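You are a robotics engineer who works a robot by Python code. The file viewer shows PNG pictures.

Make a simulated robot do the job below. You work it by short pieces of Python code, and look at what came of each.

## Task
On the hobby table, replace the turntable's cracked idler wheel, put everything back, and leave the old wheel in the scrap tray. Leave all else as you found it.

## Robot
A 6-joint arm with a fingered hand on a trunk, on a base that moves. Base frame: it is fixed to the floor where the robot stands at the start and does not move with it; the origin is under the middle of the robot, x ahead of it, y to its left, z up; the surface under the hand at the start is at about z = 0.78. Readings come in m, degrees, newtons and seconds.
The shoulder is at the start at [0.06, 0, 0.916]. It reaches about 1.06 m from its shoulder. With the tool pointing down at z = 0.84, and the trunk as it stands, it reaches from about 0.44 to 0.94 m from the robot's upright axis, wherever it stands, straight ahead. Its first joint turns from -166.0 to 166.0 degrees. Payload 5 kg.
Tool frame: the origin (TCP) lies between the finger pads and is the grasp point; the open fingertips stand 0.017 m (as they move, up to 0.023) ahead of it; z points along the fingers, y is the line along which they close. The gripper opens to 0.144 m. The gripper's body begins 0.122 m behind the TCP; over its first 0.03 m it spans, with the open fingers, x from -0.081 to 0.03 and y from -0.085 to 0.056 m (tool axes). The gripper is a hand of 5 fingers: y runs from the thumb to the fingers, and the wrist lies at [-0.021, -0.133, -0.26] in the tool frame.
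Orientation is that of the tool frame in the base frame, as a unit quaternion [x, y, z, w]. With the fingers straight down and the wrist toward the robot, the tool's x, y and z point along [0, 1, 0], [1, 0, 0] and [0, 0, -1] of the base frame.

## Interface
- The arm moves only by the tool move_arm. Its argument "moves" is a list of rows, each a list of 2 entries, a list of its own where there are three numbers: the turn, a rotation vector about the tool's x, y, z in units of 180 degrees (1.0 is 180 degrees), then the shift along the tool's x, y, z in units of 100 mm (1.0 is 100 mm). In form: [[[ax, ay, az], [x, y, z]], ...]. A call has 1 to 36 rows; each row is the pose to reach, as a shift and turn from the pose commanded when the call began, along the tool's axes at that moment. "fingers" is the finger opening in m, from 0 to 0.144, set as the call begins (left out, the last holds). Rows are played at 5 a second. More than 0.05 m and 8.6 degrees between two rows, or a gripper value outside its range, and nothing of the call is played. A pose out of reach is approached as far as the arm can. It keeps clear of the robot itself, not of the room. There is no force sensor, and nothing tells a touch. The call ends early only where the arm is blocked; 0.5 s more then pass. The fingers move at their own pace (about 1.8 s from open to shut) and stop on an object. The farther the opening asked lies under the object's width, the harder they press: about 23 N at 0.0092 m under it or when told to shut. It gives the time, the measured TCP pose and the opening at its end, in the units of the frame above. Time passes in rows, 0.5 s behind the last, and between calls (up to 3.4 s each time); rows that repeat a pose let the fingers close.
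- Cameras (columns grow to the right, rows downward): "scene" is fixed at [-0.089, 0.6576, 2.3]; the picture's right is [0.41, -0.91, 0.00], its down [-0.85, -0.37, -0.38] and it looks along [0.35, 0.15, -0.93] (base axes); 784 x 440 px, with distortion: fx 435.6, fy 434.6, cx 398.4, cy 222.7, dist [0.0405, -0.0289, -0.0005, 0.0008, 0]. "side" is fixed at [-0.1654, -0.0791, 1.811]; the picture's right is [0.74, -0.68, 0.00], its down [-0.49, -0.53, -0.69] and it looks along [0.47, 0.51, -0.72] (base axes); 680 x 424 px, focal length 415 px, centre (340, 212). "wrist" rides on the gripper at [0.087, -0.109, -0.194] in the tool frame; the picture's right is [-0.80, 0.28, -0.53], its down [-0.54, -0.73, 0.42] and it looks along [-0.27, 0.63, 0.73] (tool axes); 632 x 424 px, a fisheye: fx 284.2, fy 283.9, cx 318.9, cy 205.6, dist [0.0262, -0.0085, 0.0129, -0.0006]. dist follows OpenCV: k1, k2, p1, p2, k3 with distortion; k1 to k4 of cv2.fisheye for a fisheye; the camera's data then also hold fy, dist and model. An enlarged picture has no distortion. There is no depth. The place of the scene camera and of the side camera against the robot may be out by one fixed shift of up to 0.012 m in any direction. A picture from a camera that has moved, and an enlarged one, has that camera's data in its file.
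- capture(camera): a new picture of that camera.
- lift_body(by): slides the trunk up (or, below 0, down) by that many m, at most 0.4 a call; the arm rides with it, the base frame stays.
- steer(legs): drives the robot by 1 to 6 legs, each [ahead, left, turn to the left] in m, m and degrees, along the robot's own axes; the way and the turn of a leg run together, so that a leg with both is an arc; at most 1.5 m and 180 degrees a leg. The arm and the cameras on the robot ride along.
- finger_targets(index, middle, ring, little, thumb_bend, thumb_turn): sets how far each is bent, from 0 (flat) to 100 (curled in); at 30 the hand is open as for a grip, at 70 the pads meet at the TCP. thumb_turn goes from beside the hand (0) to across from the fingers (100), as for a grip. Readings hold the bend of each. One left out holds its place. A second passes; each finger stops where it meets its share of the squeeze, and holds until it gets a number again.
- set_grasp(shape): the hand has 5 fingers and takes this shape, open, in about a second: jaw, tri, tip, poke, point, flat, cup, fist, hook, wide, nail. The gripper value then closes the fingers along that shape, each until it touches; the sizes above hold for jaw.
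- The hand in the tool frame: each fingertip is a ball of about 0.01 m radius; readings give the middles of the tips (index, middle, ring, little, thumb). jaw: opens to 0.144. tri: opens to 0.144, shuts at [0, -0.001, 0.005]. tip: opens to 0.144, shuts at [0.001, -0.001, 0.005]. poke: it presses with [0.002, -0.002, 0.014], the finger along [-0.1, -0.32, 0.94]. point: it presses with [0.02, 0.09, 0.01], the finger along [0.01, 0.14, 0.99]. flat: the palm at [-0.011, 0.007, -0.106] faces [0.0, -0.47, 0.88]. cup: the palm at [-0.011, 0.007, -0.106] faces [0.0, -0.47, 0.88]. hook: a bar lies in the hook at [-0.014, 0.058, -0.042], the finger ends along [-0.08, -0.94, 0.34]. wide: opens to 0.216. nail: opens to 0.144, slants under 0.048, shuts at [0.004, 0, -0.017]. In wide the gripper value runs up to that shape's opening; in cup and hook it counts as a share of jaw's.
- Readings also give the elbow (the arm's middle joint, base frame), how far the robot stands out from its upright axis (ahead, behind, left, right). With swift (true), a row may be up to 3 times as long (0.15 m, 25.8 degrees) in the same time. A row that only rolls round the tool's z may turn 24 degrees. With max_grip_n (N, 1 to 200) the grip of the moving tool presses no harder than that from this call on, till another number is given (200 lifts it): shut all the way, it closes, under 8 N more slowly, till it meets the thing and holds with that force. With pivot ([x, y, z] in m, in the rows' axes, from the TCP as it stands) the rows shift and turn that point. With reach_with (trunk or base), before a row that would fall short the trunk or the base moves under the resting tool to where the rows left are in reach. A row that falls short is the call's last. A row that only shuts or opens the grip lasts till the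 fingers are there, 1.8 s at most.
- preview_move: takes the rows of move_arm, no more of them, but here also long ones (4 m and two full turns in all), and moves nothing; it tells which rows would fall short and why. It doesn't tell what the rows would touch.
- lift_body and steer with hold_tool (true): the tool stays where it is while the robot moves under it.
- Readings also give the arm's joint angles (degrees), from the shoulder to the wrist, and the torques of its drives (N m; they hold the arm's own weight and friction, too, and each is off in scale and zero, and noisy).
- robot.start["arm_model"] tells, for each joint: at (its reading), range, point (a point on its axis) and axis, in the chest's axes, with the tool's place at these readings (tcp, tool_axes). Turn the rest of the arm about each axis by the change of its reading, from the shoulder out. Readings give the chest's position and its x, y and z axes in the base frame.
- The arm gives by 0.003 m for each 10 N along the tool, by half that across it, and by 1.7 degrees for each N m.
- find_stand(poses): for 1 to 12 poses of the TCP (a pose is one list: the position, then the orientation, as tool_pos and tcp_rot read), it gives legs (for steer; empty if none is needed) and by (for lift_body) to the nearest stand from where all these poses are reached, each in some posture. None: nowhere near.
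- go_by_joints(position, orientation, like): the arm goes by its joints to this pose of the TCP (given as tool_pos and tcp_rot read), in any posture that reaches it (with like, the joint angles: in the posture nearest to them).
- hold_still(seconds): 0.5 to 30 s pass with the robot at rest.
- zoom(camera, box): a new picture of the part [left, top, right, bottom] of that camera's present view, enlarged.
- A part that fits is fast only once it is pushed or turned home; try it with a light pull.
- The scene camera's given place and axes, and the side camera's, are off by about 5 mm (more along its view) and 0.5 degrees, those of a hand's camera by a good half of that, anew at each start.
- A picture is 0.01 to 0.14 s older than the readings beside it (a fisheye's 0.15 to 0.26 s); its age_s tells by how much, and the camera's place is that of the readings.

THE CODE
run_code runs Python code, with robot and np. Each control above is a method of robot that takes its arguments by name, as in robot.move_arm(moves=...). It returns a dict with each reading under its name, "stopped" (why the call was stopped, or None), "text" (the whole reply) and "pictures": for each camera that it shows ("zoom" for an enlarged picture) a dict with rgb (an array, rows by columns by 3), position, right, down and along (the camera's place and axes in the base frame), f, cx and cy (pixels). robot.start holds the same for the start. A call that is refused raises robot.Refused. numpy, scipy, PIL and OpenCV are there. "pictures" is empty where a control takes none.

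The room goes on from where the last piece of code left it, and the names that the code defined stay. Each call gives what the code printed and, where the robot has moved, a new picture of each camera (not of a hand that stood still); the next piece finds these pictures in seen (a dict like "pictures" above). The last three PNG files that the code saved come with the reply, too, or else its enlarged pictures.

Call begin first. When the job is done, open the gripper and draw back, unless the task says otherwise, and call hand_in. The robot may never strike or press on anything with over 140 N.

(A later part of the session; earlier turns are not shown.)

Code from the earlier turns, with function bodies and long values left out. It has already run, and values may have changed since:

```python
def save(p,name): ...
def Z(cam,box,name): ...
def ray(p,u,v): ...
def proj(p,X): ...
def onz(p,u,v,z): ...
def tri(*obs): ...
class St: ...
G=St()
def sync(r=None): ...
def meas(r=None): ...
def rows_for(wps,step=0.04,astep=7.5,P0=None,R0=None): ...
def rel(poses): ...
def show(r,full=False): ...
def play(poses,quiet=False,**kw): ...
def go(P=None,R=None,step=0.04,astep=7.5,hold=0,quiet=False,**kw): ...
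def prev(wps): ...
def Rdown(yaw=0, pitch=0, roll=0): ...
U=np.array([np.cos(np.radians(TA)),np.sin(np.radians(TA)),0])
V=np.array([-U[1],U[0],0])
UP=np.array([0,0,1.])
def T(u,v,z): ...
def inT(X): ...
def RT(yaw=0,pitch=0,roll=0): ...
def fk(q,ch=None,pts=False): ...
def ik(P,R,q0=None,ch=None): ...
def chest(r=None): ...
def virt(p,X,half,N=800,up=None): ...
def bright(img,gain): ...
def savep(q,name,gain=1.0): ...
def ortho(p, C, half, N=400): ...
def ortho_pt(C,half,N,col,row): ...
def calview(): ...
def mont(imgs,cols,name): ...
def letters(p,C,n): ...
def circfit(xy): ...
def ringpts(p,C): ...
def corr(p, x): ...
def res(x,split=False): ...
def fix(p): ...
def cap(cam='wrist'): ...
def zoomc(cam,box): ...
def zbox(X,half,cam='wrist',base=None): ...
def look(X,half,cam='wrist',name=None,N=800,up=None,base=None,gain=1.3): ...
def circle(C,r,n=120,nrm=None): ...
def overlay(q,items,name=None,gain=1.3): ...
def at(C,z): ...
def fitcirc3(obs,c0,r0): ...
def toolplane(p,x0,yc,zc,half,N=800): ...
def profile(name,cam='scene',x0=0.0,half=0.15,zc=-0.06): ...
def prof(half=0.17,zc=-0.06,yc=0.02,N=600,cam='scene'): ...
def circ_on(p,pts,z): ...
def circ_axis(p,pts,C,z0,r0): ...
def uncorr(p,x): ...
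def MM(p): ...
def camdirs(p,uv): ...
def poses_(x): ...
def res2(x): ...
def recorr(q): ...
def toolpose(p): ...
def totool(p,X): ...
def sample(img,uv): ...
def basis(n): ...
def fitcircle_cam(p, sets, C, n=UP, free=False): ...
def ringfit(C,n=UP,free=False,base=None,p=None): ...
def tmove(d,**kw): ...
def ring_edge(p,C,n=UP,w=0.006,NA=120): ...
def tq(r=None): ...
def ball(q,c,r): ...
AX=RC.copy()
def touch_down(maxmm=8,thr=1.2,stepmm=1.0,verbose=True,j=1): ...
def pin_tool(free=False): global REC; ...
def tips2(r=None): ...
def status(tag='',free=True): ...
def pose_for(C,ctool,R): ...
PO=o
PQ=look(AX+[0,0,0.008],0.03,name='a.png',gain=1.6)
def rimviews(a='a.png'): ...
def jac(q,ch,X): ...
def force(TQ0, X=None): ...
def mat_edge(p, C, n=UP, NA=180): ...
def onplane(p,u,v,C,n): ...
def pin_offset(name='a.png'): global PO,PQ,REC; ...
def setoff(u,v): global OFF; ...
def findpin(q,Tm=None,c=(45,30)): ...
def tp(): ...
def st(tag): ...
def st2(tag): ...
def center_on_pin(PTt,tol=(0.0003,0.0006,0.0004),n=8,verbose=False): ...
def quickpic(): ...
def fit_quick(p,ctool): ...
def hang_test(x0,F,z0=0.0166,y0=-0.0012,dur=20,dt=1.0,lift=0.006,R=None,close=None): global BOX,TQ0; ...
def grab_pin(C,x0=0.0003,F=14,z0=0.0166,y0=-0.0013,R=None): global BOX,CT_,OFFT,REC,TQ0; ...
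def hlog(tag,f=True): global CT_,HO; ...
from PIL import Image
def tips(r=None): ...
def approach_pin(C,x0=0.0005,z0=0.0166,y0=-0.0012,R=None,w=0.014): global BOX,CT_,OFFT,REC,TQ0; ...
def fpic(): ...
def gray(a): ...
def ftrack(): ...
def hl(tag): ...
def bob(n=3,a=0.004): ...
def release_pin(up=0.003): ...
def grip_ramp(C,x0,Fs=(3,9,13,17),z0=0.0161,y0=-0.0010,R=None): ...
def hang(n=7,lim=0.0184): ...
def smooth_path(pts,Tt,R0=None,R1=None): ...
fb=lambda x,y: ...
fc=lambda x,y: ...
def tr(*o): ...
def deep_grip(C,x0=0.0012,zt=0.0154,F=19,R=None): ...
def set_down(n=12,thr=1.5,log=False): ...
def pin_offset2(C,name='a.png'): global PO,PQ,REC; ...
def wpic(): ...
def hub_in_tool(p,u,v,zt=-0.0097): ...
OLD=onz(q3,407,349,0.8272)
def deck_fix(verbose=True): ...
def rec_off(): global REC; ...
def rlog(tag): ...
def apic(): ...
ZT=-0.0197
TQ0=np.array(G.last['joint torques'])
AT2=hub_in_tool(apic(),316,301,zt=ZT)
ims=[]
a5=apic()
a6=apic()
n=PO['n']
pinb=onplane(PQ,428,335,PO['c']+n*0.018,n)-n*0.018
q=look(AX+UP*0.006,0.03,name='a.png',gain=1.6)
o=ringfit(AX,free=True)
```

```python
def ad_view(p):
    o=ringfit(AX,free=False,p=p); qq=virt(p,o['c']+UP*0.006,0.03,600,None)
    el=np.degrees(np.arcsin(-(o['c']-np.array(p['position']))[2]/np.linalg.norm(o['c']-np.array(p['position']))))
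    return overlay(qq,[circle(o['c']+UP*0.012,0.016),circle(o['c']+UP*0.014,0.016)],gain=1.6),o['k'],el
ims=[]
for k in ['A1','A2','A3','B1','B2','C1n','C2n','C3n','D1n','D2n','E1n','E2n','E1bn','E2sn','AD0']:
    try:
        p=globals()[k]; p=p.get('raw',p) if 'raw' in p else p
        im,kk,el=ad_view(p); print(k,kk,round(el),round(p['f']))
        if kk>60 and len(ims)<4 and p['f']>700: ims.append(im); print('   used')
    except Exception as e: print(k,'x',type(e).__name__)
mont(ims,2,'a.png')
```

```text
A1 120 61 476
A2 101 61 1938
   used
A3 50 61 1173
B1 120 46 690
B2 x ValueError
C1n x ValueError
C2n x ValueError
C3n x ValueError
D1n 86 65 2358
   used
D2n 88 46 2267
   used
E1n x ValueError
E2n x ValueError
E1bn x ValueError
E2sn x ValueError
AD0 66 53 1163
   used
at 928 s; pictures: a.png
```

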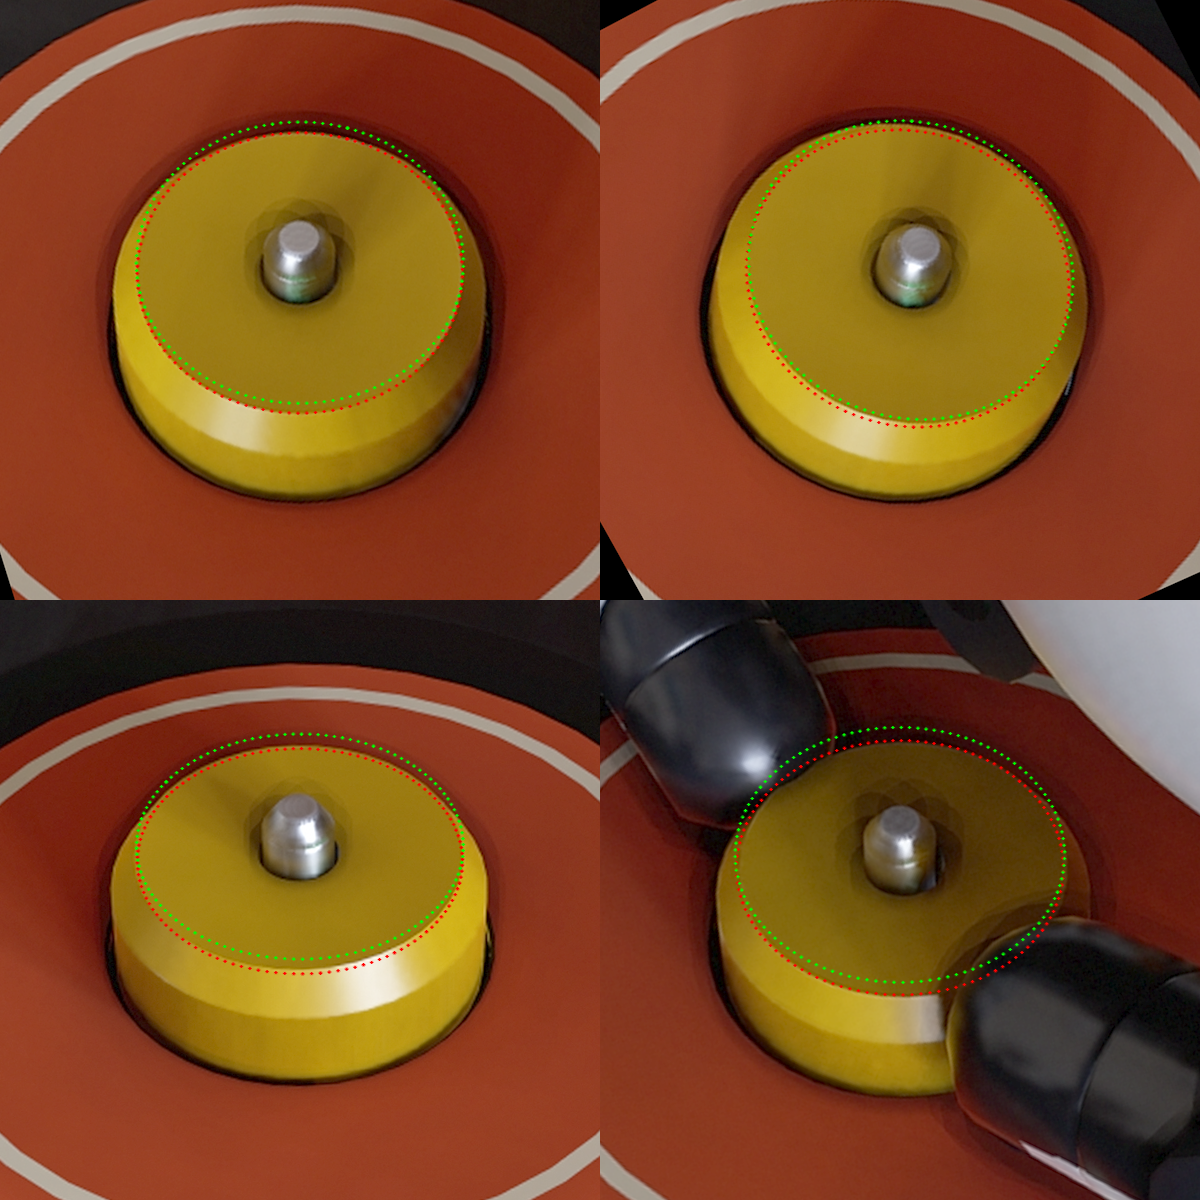

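```python
go(at(G.P,0.99),RT(),quiet=True)
play(rows_for([(T(0.72,-0.15,1.0),RT()),(T(0.88,-0.33,1.02),RT(0,-25))]),quiet=True); go(hold=3)
TR=np.array([1.49,0.12,0.79])
qt1=look(TR,0.12,name='a.png',gain=1.5)
z=zoomc('side',[560,100,670,200]); Image.fromarray(bright(z['rgb'],1.4)).save('b.png')
z=zoomc('scene',[560,0,784,224]); Image.fromarray(bright(z['rgb'],1.3)).save('c.png')
```

```text
!! time_s: 928.1
tool_pos: [0.5592, 0.2257, 0.9568]
tcp_rot: [0.557, 0.831, 0.003, -0.002]
width: 0.0452
shape: nail
bend: [67.0, 93.0, 95.0, 96.0, 48.0, 100.0]
fingertips: [[0.0015, 0.034, -0.0157], [-0.0115, -0.0058, -0.0664], [-0.0354, -0.0096, -0.0776], [-0.0527, -0.0121, -0.0883], [0.0021, -0.0345, -0.0183]]
joint angles: [-3.1, -28.9, 0.0, 127.2, -11.1, 50.6, -16.3]
joint torques: [0.39, -12.21, -0.41, -25.3, 0.14, -2.38, 0.12]
elbow: [0.0323, 0.0027, 1.24]
out of reach, approached as far as the arm can: row 2 (row 2: the arm would meet the robot's body; short by 0.032 m and 5.0 degrees)
joints allow a turn about the tool's z of: [0.0, -110.0]
trunk travel left (down, up): [-0.322, 0.268]
robot x, y, heading: [0.1027, 0.0319, 17.2]
stands out: [0.583, 0.318, 0.319, 0.319]
chest position: [0.1224, 0.0387, 0.9154]
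chest axes: [[0.9547, 0.2966, -0.0232], [-0.2967, 0.955, -0.0004], [0.022, 0.0073, 0.9997]]
t 928.1 pos [0.5592 0.2257 0.9568] err mm [  1.2123  -0.463  -33.2   ] rot err [ 0.41 -0.02  5.03] w 0.0452 stopped None
t 932.6 pos [ 0.9414 -0.0488  1.0205] err mm [3.0768 4.5812 0.5   ] rot err [-0.48 -0.1   0.33] w 0.0448 stopped None
at 933 s; pictures: scene, wrist, side, a.png, b.png, c.png
```

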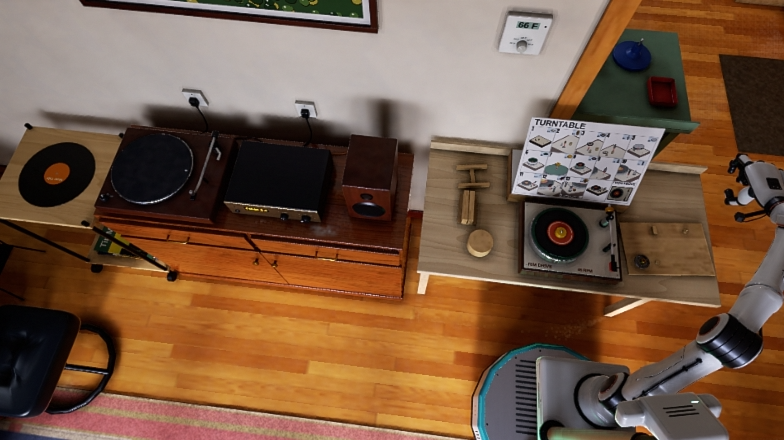

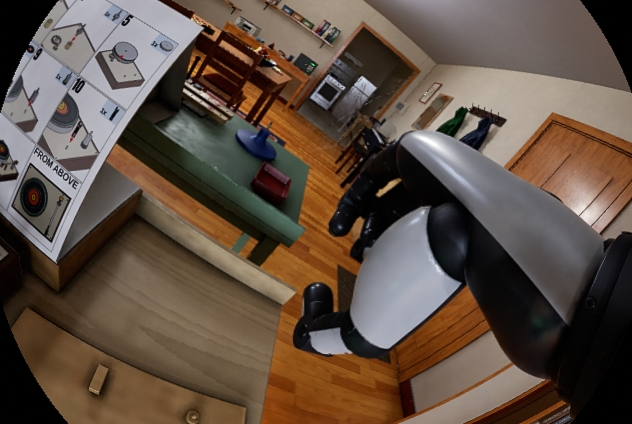

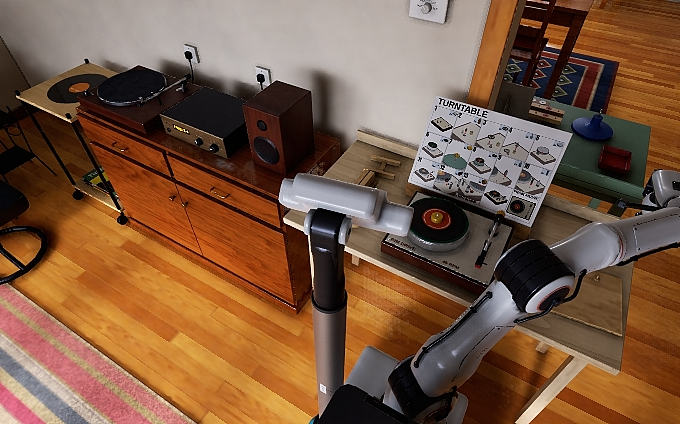

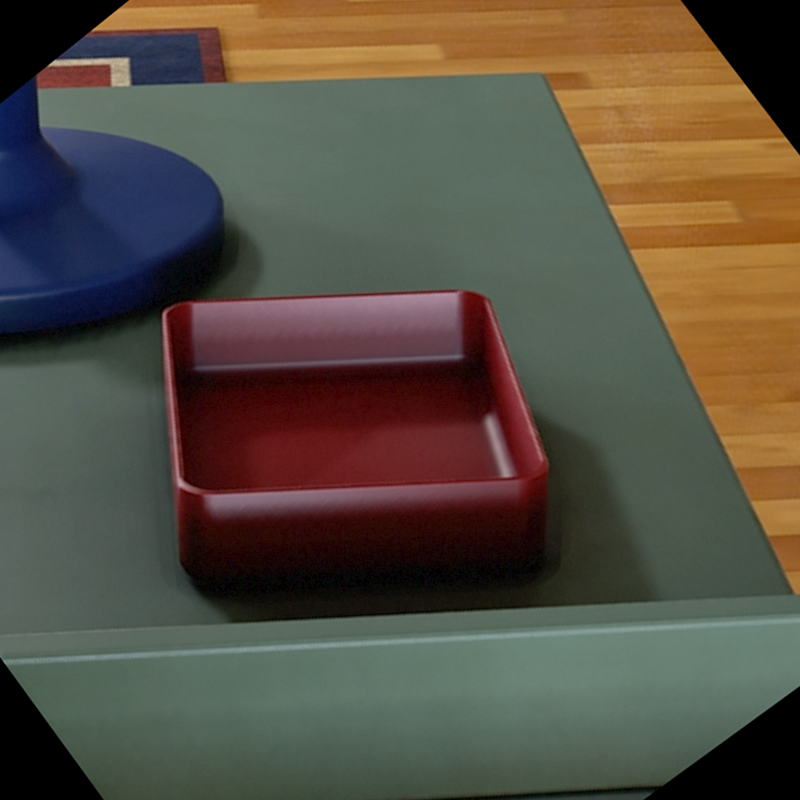

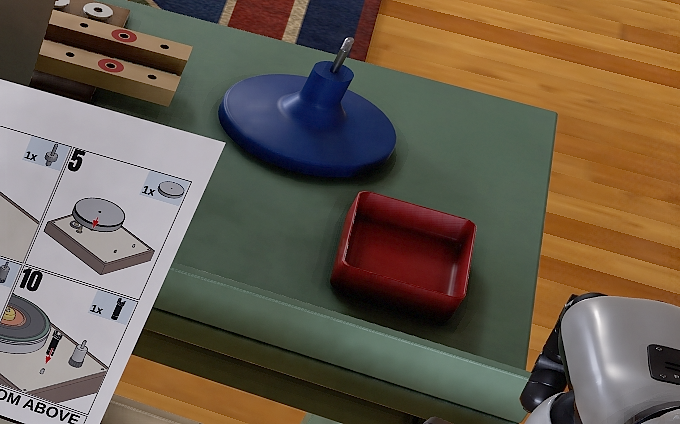

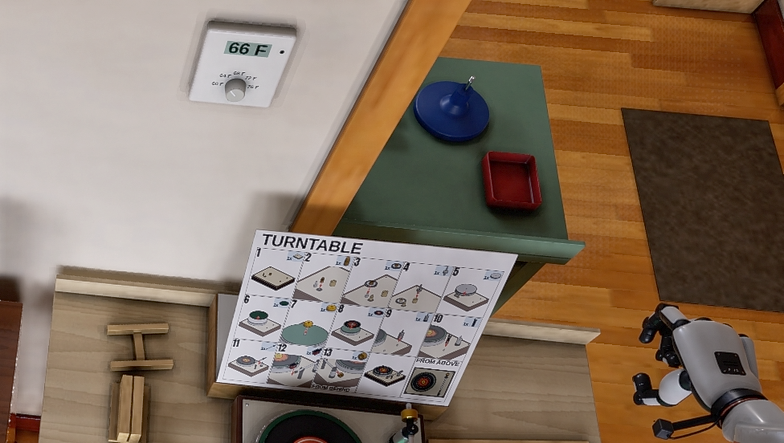

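```python
z=zoomc('scene',[400,100,740,330]); Image.fromarray(bright(z['rgb'],1.3)).resize((1568,int(1568*z['rgb'].shape[0]/z['rgb'].shape[1])),Image.BICUBIC).save('a.png')
z=zoomc('side',[270,90,680,424]); Image.fromarray(bright(z['rgb'],1.5)).resize((1360,int(1360*z['rgb'].shape[0]/z['rgb'].shape[1])),Image.BICUBIC).save('b.png')
z=zoomc('wrist',[0,20,260,300]); Image.fromarray(bright(z['rgb'],1.6)).resize((z['rgb'].shape[1]*2,z['rgb'].shape[0]*2),Image.BICUBIC).save('c.png')
```

```text
at 933 s; pictures: a.png, b.png, c.png
```

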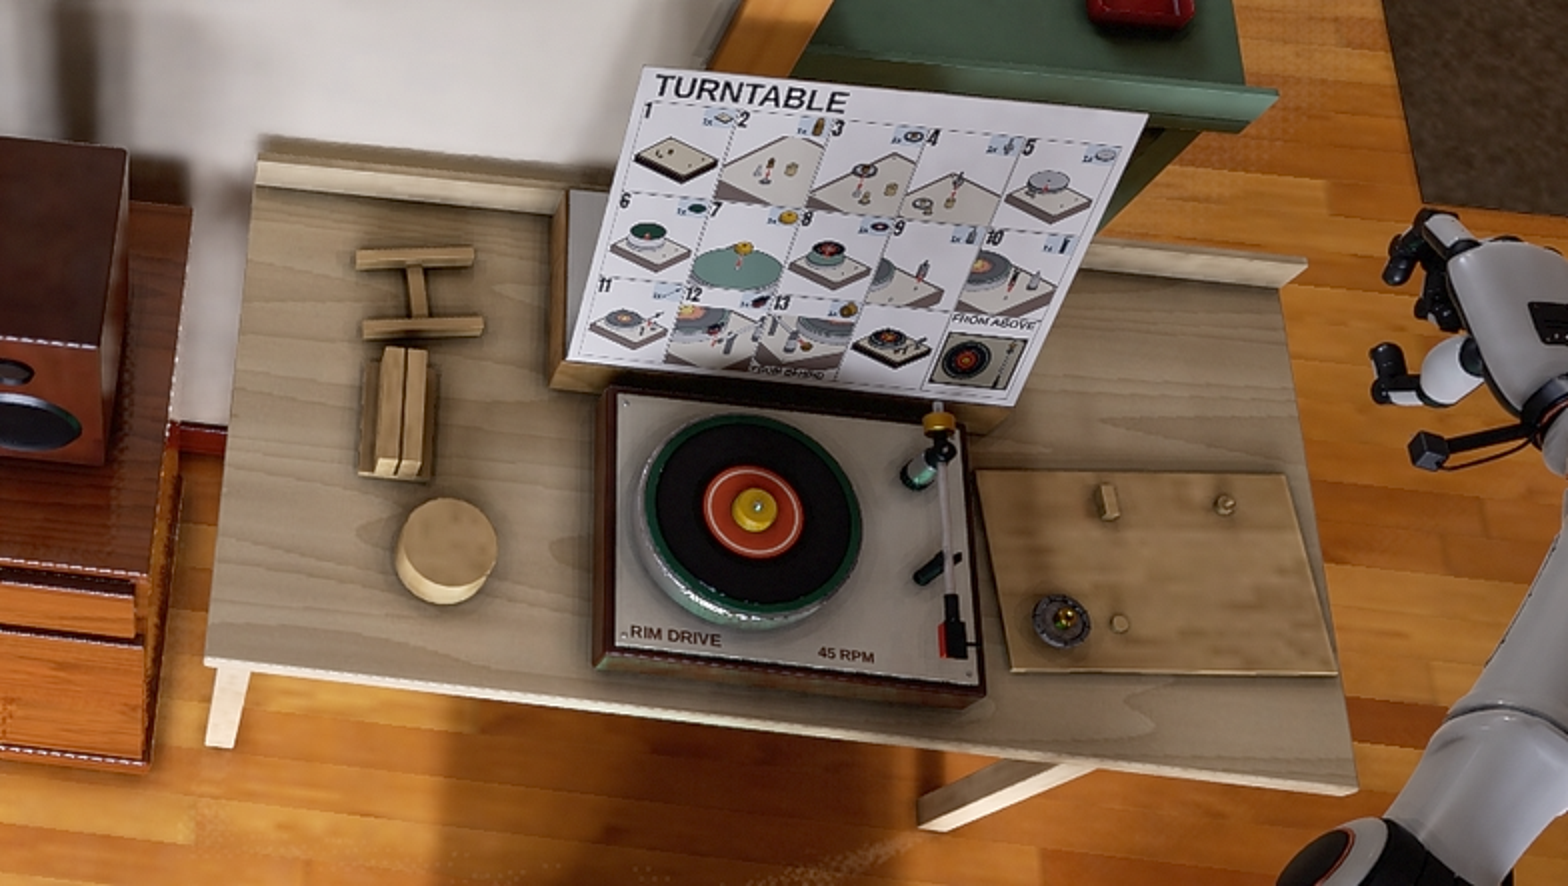

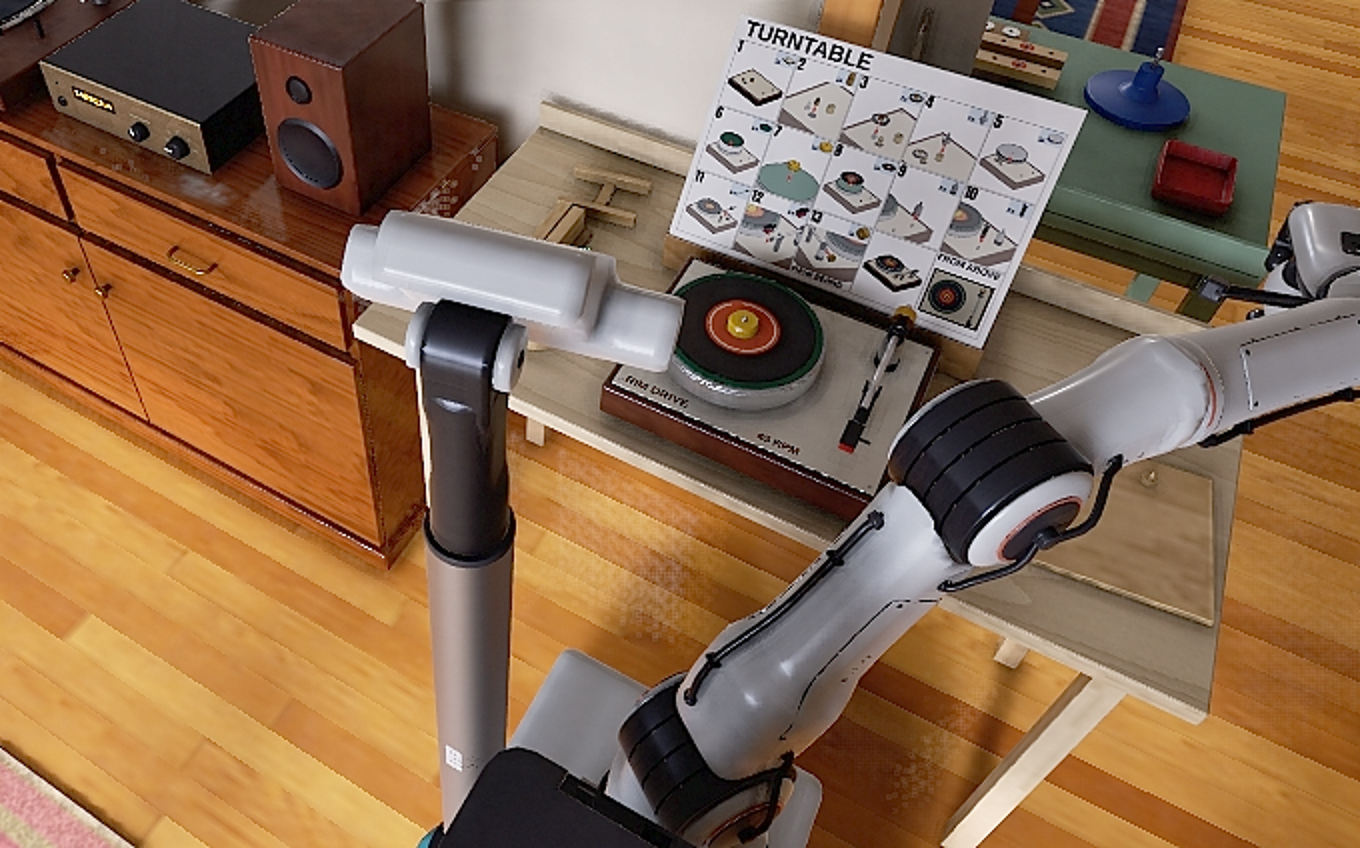

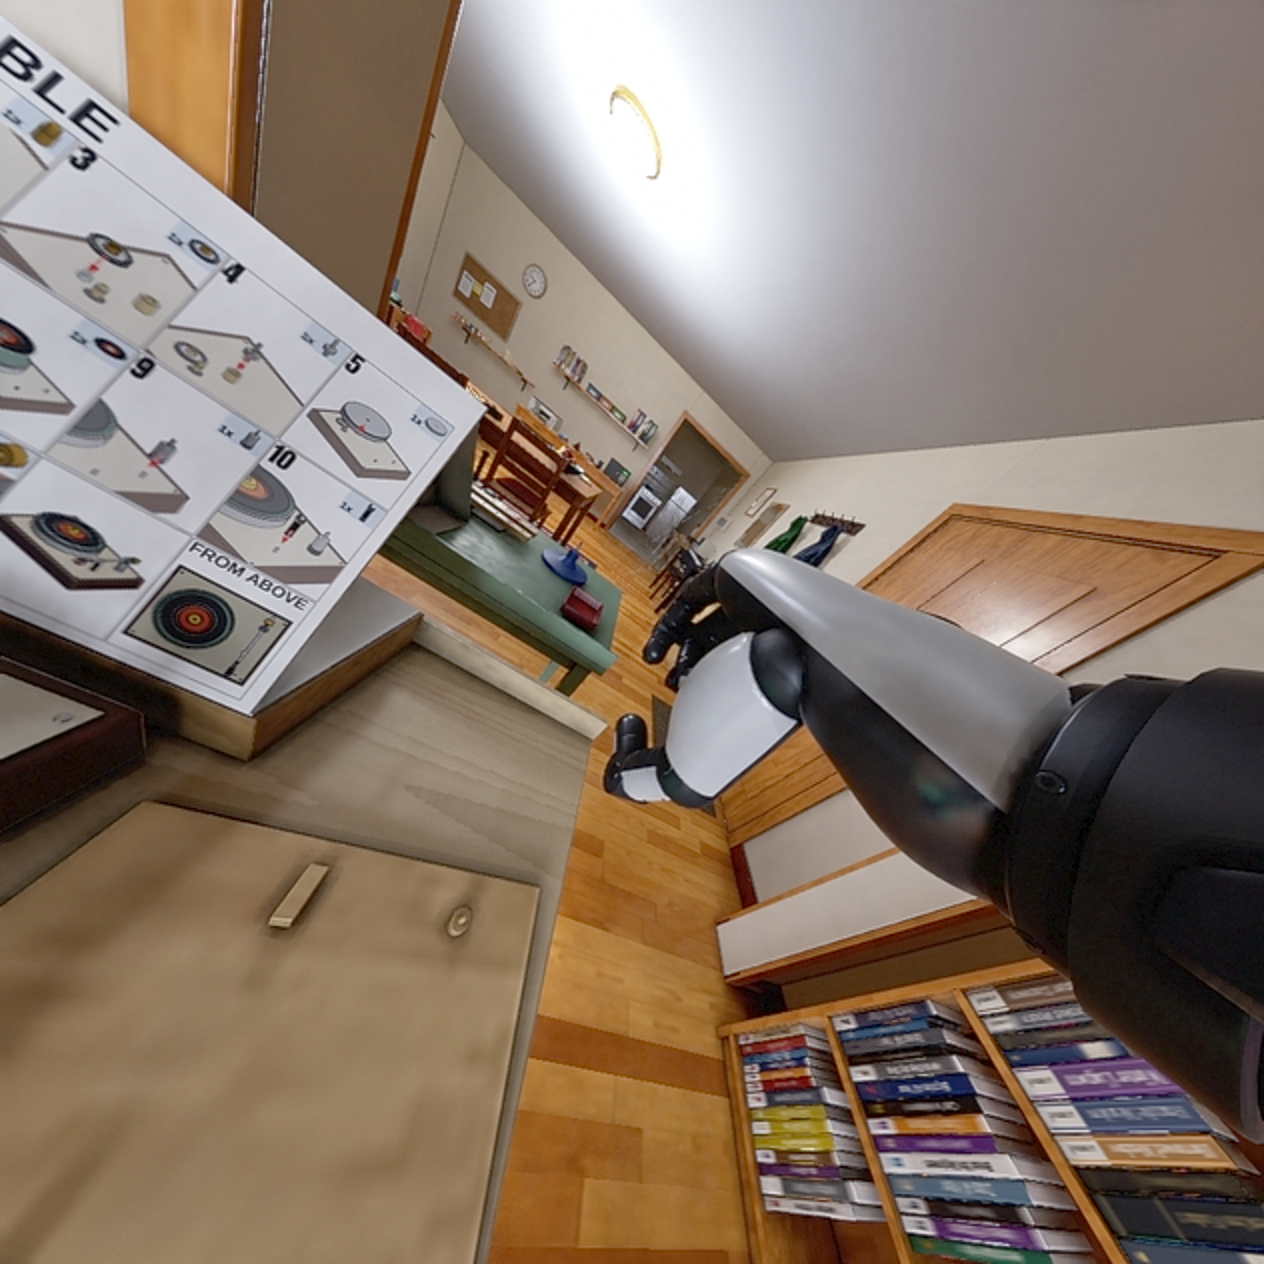

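```python
z=zoomc('scene',[0,100,220,320]); Image.fromarray(bright(z['rgb'],1.4)).resize((1568,int(1568*z['rgb'].shape[0]/z['rgb'].shape[1])),Image.BICUBIC).save('a.png')
z=zoomc('side',[0,20,220,240]); Image.fromarray(bright(z['rgb'],1.6)).resize((1360,int(1360*z['rgb'].shape[0]/z['rgb'].shape[1])),Image.BICUBIC).save('b.png')
z=zoomc('scene',[180,90,440,320]); Image.fromarray(bright(z['rgb'],1.4)).resize((1568,int(1568*z['rgb'].shape[0]/z['rgb'].shape[1])),Image.BICUBIC).save('c.png')
```

```text
at 933 s; pictures: a.png, b.png, c.png
```

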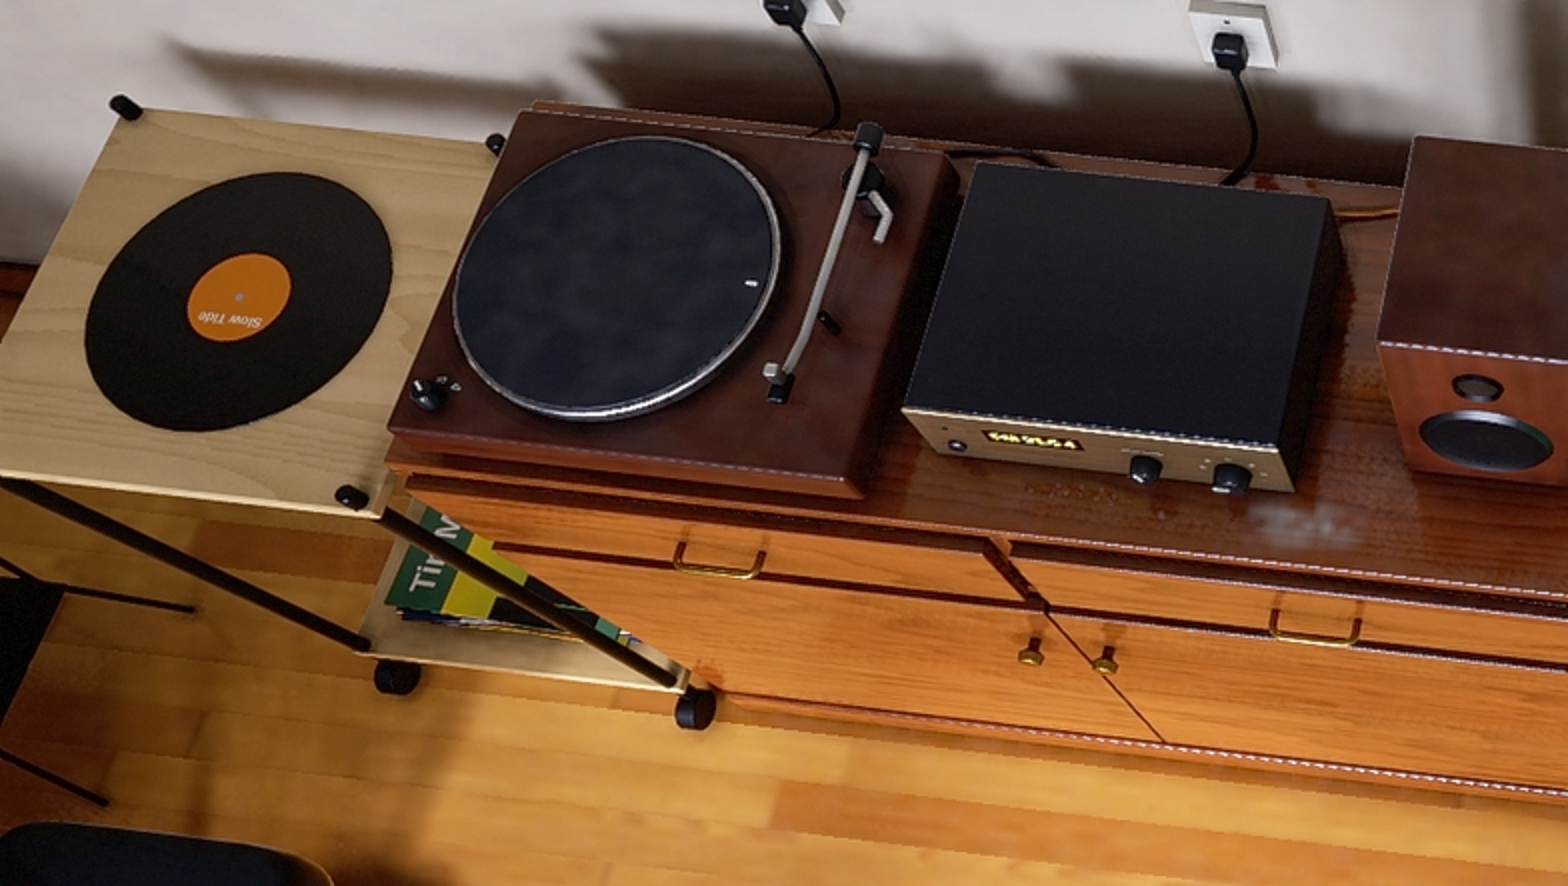

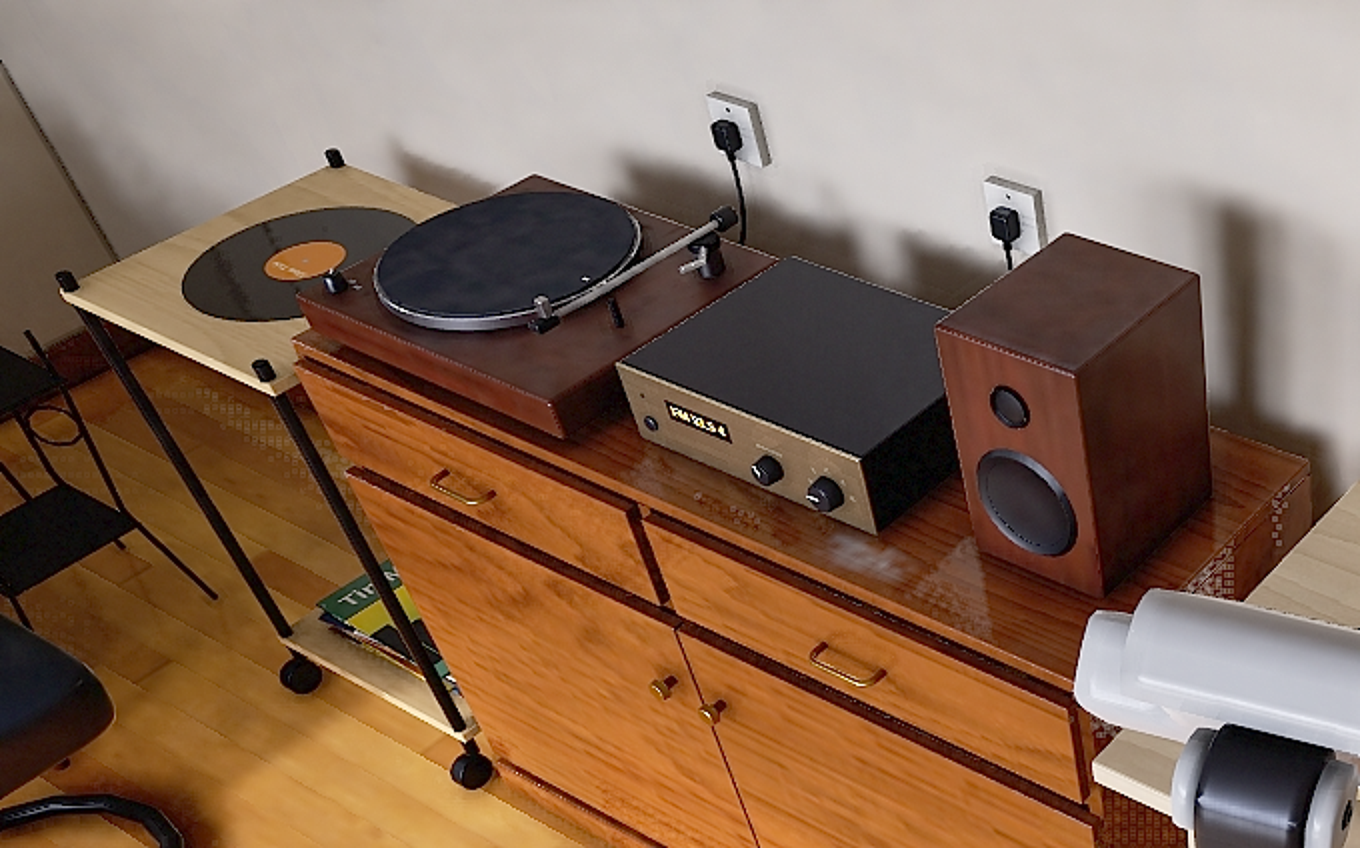

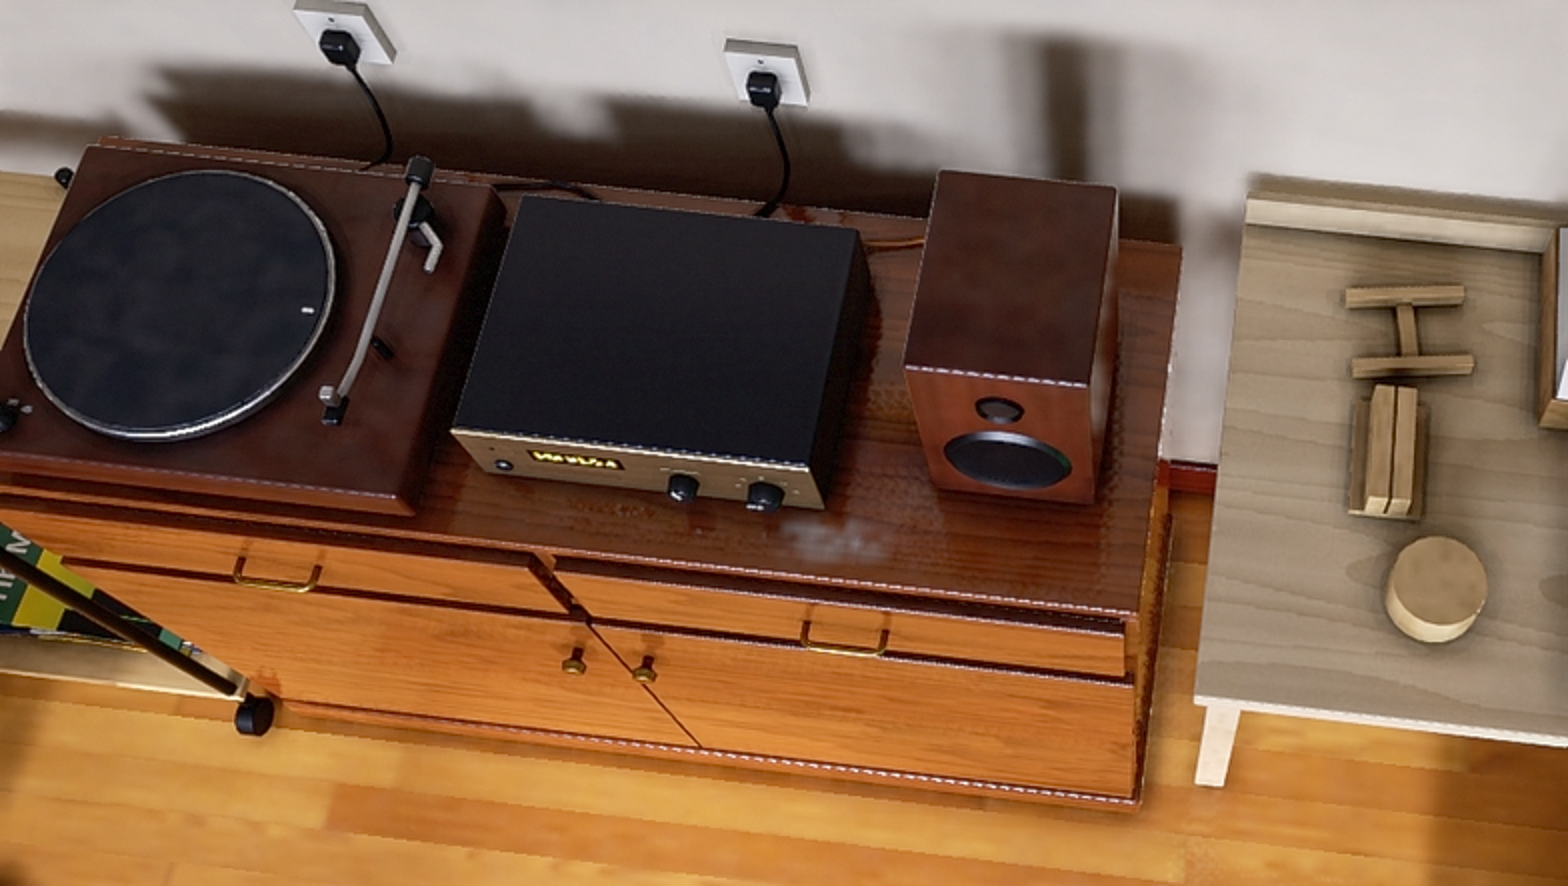

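```python
zc=zoomc('wrist',[0,20,260,300]); print(zc['rgb'].shape)
for nm,(x,y) in [('shelf corner',(722,1030)),('shelf front',(752,1260)),('frame base a',(718,925)),('frame base b',(727,980)),('wall base',(730,848)),('door base',(718,800)),('mat near-left',(652,695)),('mat near-right',(716,815))]:
    print(nm,inT(onz(zc,x/2,y/2,0.0)))
sc_=robot.capture(camera='scene')['pictures']['scene']
zs=zoomc('scene',[560,0,784,224])
for nm,(x,y),z in [('mat FL',(622,108),0),('mat NL',(657,305),0),('mat FR',(770,121),0),('green rail R',(585,243),0.82),('green far R',(541,65),0.77),('hobby back R',(600,330),0.82)]:
    print(nm,inT(onz(zs,x,y,z)))
zd=zoomc('side',[560,100,670,200])
for nm,a,b,c in [('NL',(181,490),(487,207),(336,260)),('NR',(549,474),(542,207),(466,302)),('FR',(486,292),(536,153),(475,221)),('FL',(164,304),(482,152),(357,190))]:
    X,e=tri((qt1,*a),(zs,*b),(zd,*c)); print(nm,inT(X),e)
```

```text
(632, 632, 3)
shelf corner [ 0.9419 -1.4875  0.    ]
shelf front [ 0.6086 -1.4784  0.    ]
frame base a [ 1.2204 -1.5555  0.    ]
frame base b [ 1.0644 -1.5549  0.    ]
wall base [ 1.5785 -1.7602  0.    ]
door base [ 1.8467 -1.7512  0.    ]
mat near-left [ 2.4682 -1.2351  0.    ]
mat near-right [ 1.7349 -1.6997  0.    ]
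mat FL [ 2.5017 -1.2185  0.    ]
mat NL [ 1.7247 -1.2027  0.    ]
mat FR [ 2.5014 -1.7038  0.    ]
green rail R [ 1.2814 -0.4209  0.82  ]
green far R [ 1.81  -0.426  0.77 ]
hobby back R [ 1.0791 -0.4212  0.82  ]
NL [ 1.3748 -0.2567  0.8015] [0.005  0.0122 0.0073]
NR [ 1.3825 -0.3642  0.7986] [0.0038 0.0037 0.006 ]
FR [ 1.5267 -0.3677  0.7931] [0.0029 0.0009 0.0033]
FL [ 1.5244 -0.2624  0.7909] [0.0052 0.0076 0.0074]
at 933 s; pictures: 2123_zoom.png, 2125_zoom.png, 2126_zoom.png
```

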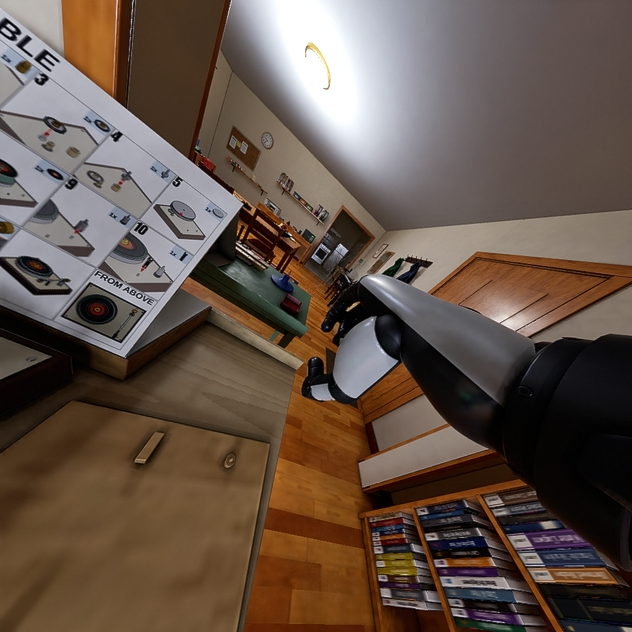

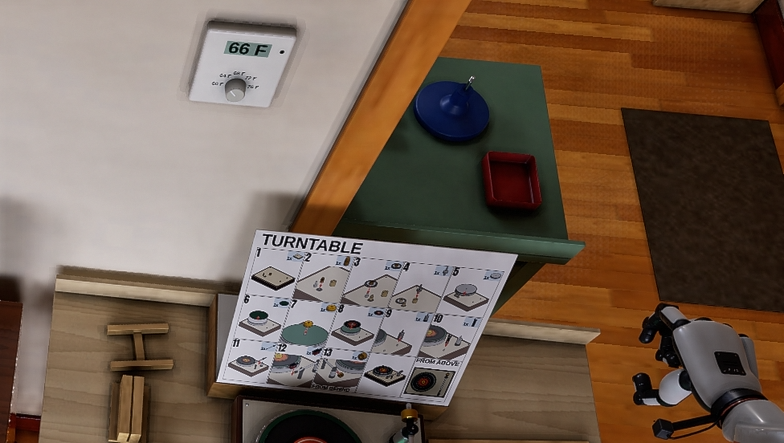

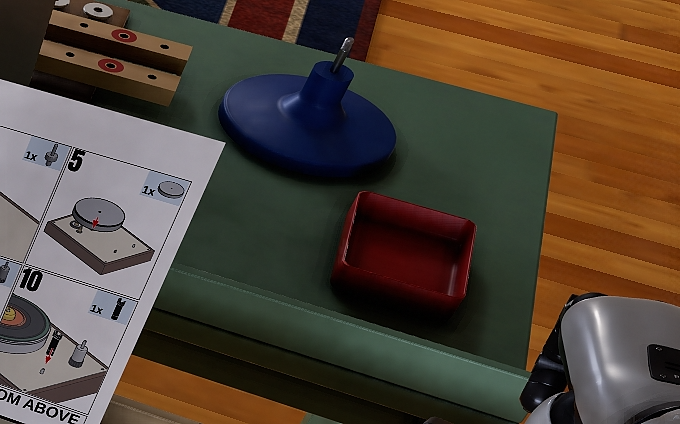

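```python
go(T(0.72,-0.22,0.95),RT(),quiet=True)
G.last=robot.set_grasp(shape='tri')
go(hold=5,fingers=0.060,max_grip_n=200,quiet=True)
go(pose_for(OLD,[0.0005,-0.001,0.025],RT())-np.array([0.001,0,0]),step=0.02,hold=3)
q=look(OLD-UP*0.008,0.05,name='a.png',gain=1.8)
```

```text
t 940.7 pos [0.67   0.0577 0.8529] err mm [0.8726 0.5075 0.7   ] rot err [-0.28  0.2   0.27] w 0.0597 stopped None
at 941 s; pictures: scene, wrist, side, a.png
```

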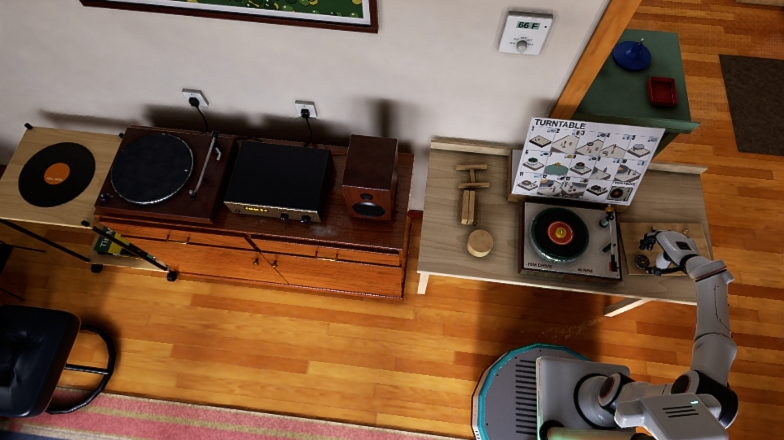

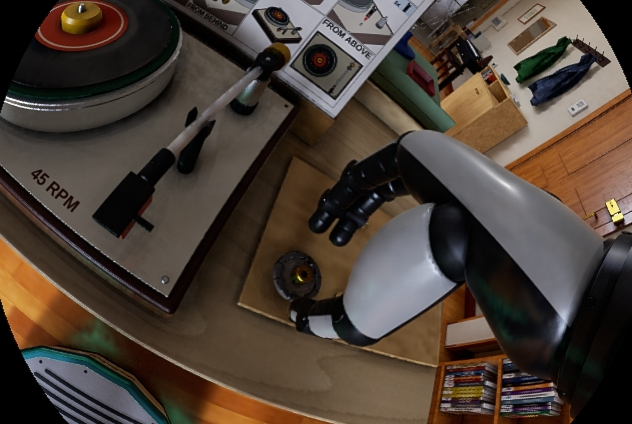

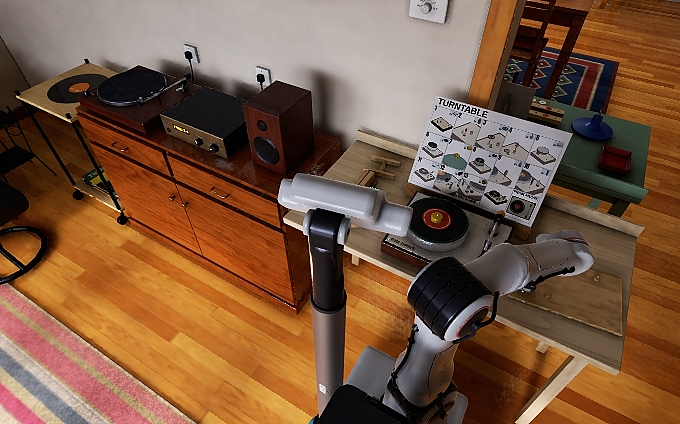

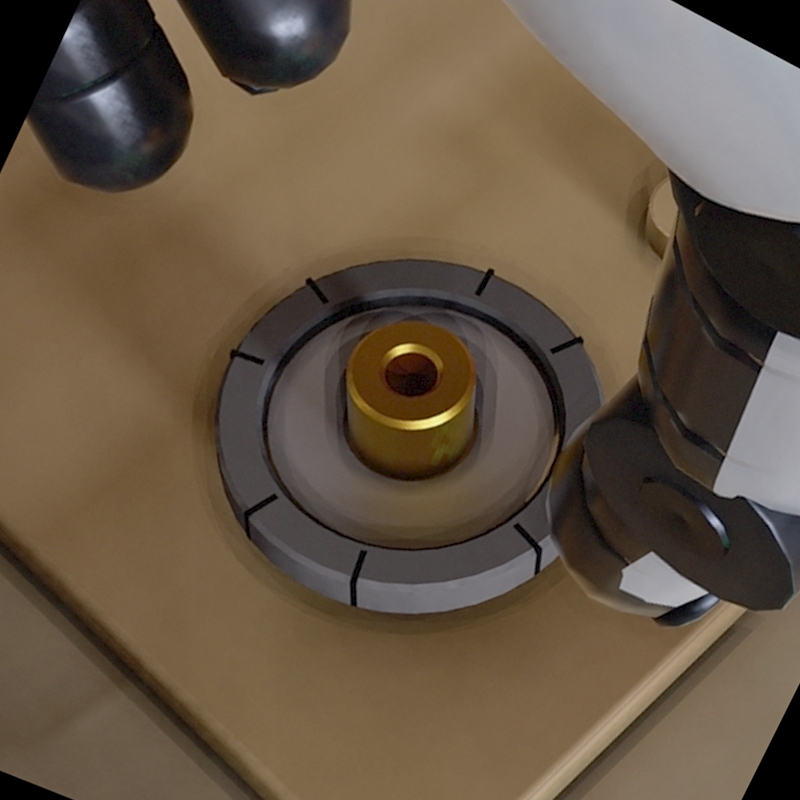

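```python
X=onz(q,411,370,0.8265); ht=totool(q['raw'],X); print(inT(X),ht*1000)
tmove(ht-[0.0005,-0.001,-0.0095],step=0.008,hold=2,quiet=True); print(meas()[0])
go(hold=8,fingers=0.0,max_grip_n=7,quiet=True); print(tips(),G.last['width']); wa=wpic()
go(G.P+UP*0.02,step=0.004,hold=1,quiet=True)
go(T(0.68,-0.17,0.96),step=0.02,hold=3); wb=wpic()
mont([bright(wa['rgb'],2.0),bright(wb['rgb'],2.0)],2,'a.png'); print(G.last['stands out'])
```

```text
[ 0.6546 -0.145   0.8265] [-0.4466 -1.7759 25.9002]
[0.669  0.0566 0.8187]
I(12.9,31.1,5.8) M(-11.7,32.8,4.8) R(-35.6,-7.3,-93.7) L(-52.2,-7.9,-100.0) T(-0.1,-31.6,3.5) 0.0428
t 949.3 pos [0.7011 0.0412 0.962 ] err mm [1.3089 1.2944 2.    ] rot err [-0.34  0.11  0.11] w 0.0398 stopped None
[0.66, 0.318, 0.319, 0.319]
at 949 s; pictures: scene, wrist, side, a.png
```

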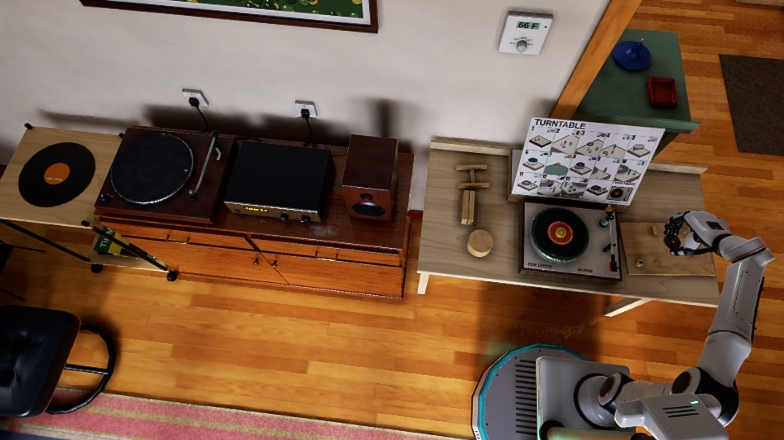

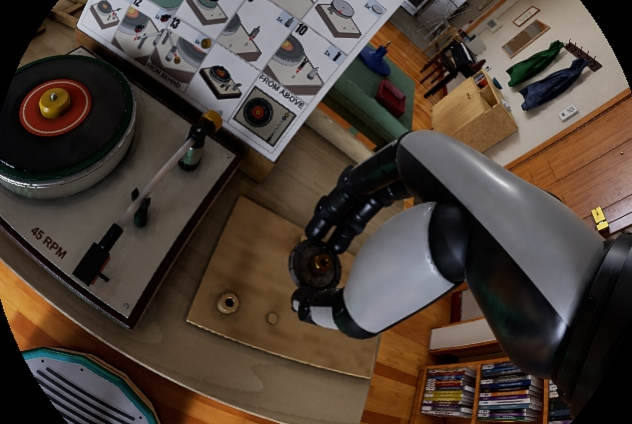

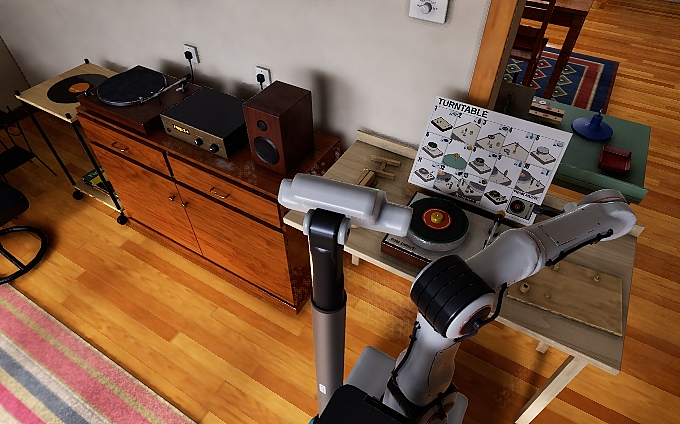

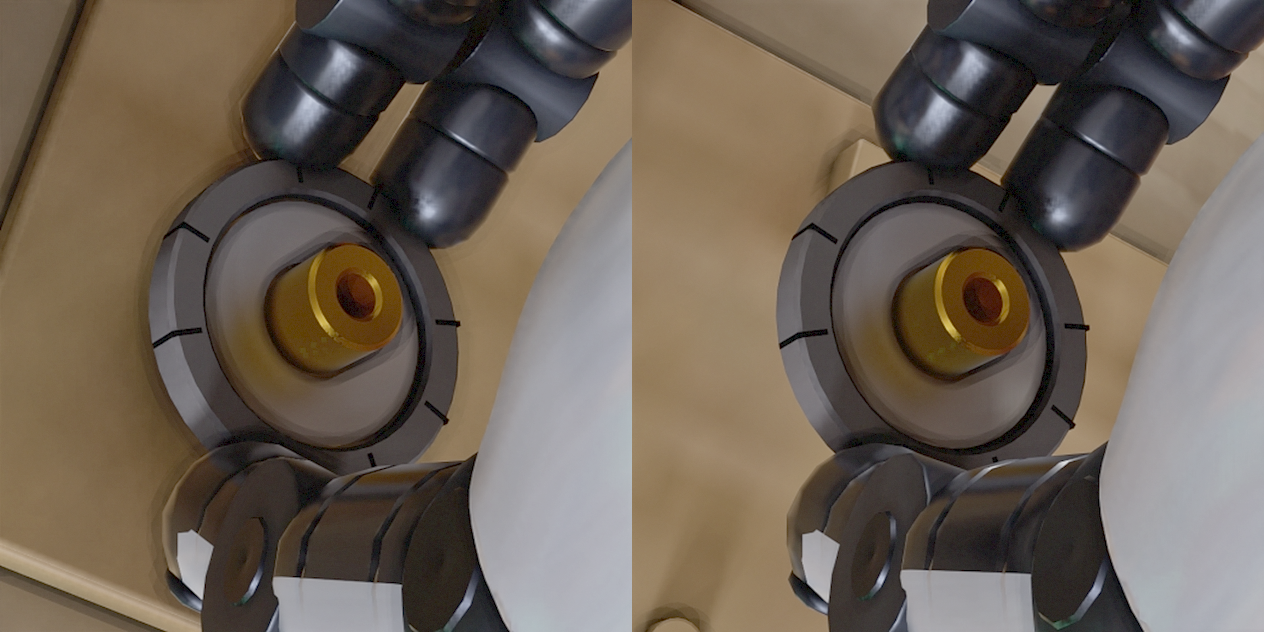

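```python
G.last=robot.hold_still(seconds=3); w1=wpic()
r=robot.steer(legs=[[0.0,-0.45,0.0]]); G.last=r; print(r['stopped'],r['robot x, y, heading'],r['width']); sync()
G.last=robot.hold_still(seconds=0.6); w2=wpic()
mont([bright(w1['rgb'],2.0),bright(w2['rgb'],2.0)],2,'a.png')
```

```text
None [0.2343, -0.3987, 16.7] 0.0414
at 956 s; pictures: scene, wrist, side, a.png
```

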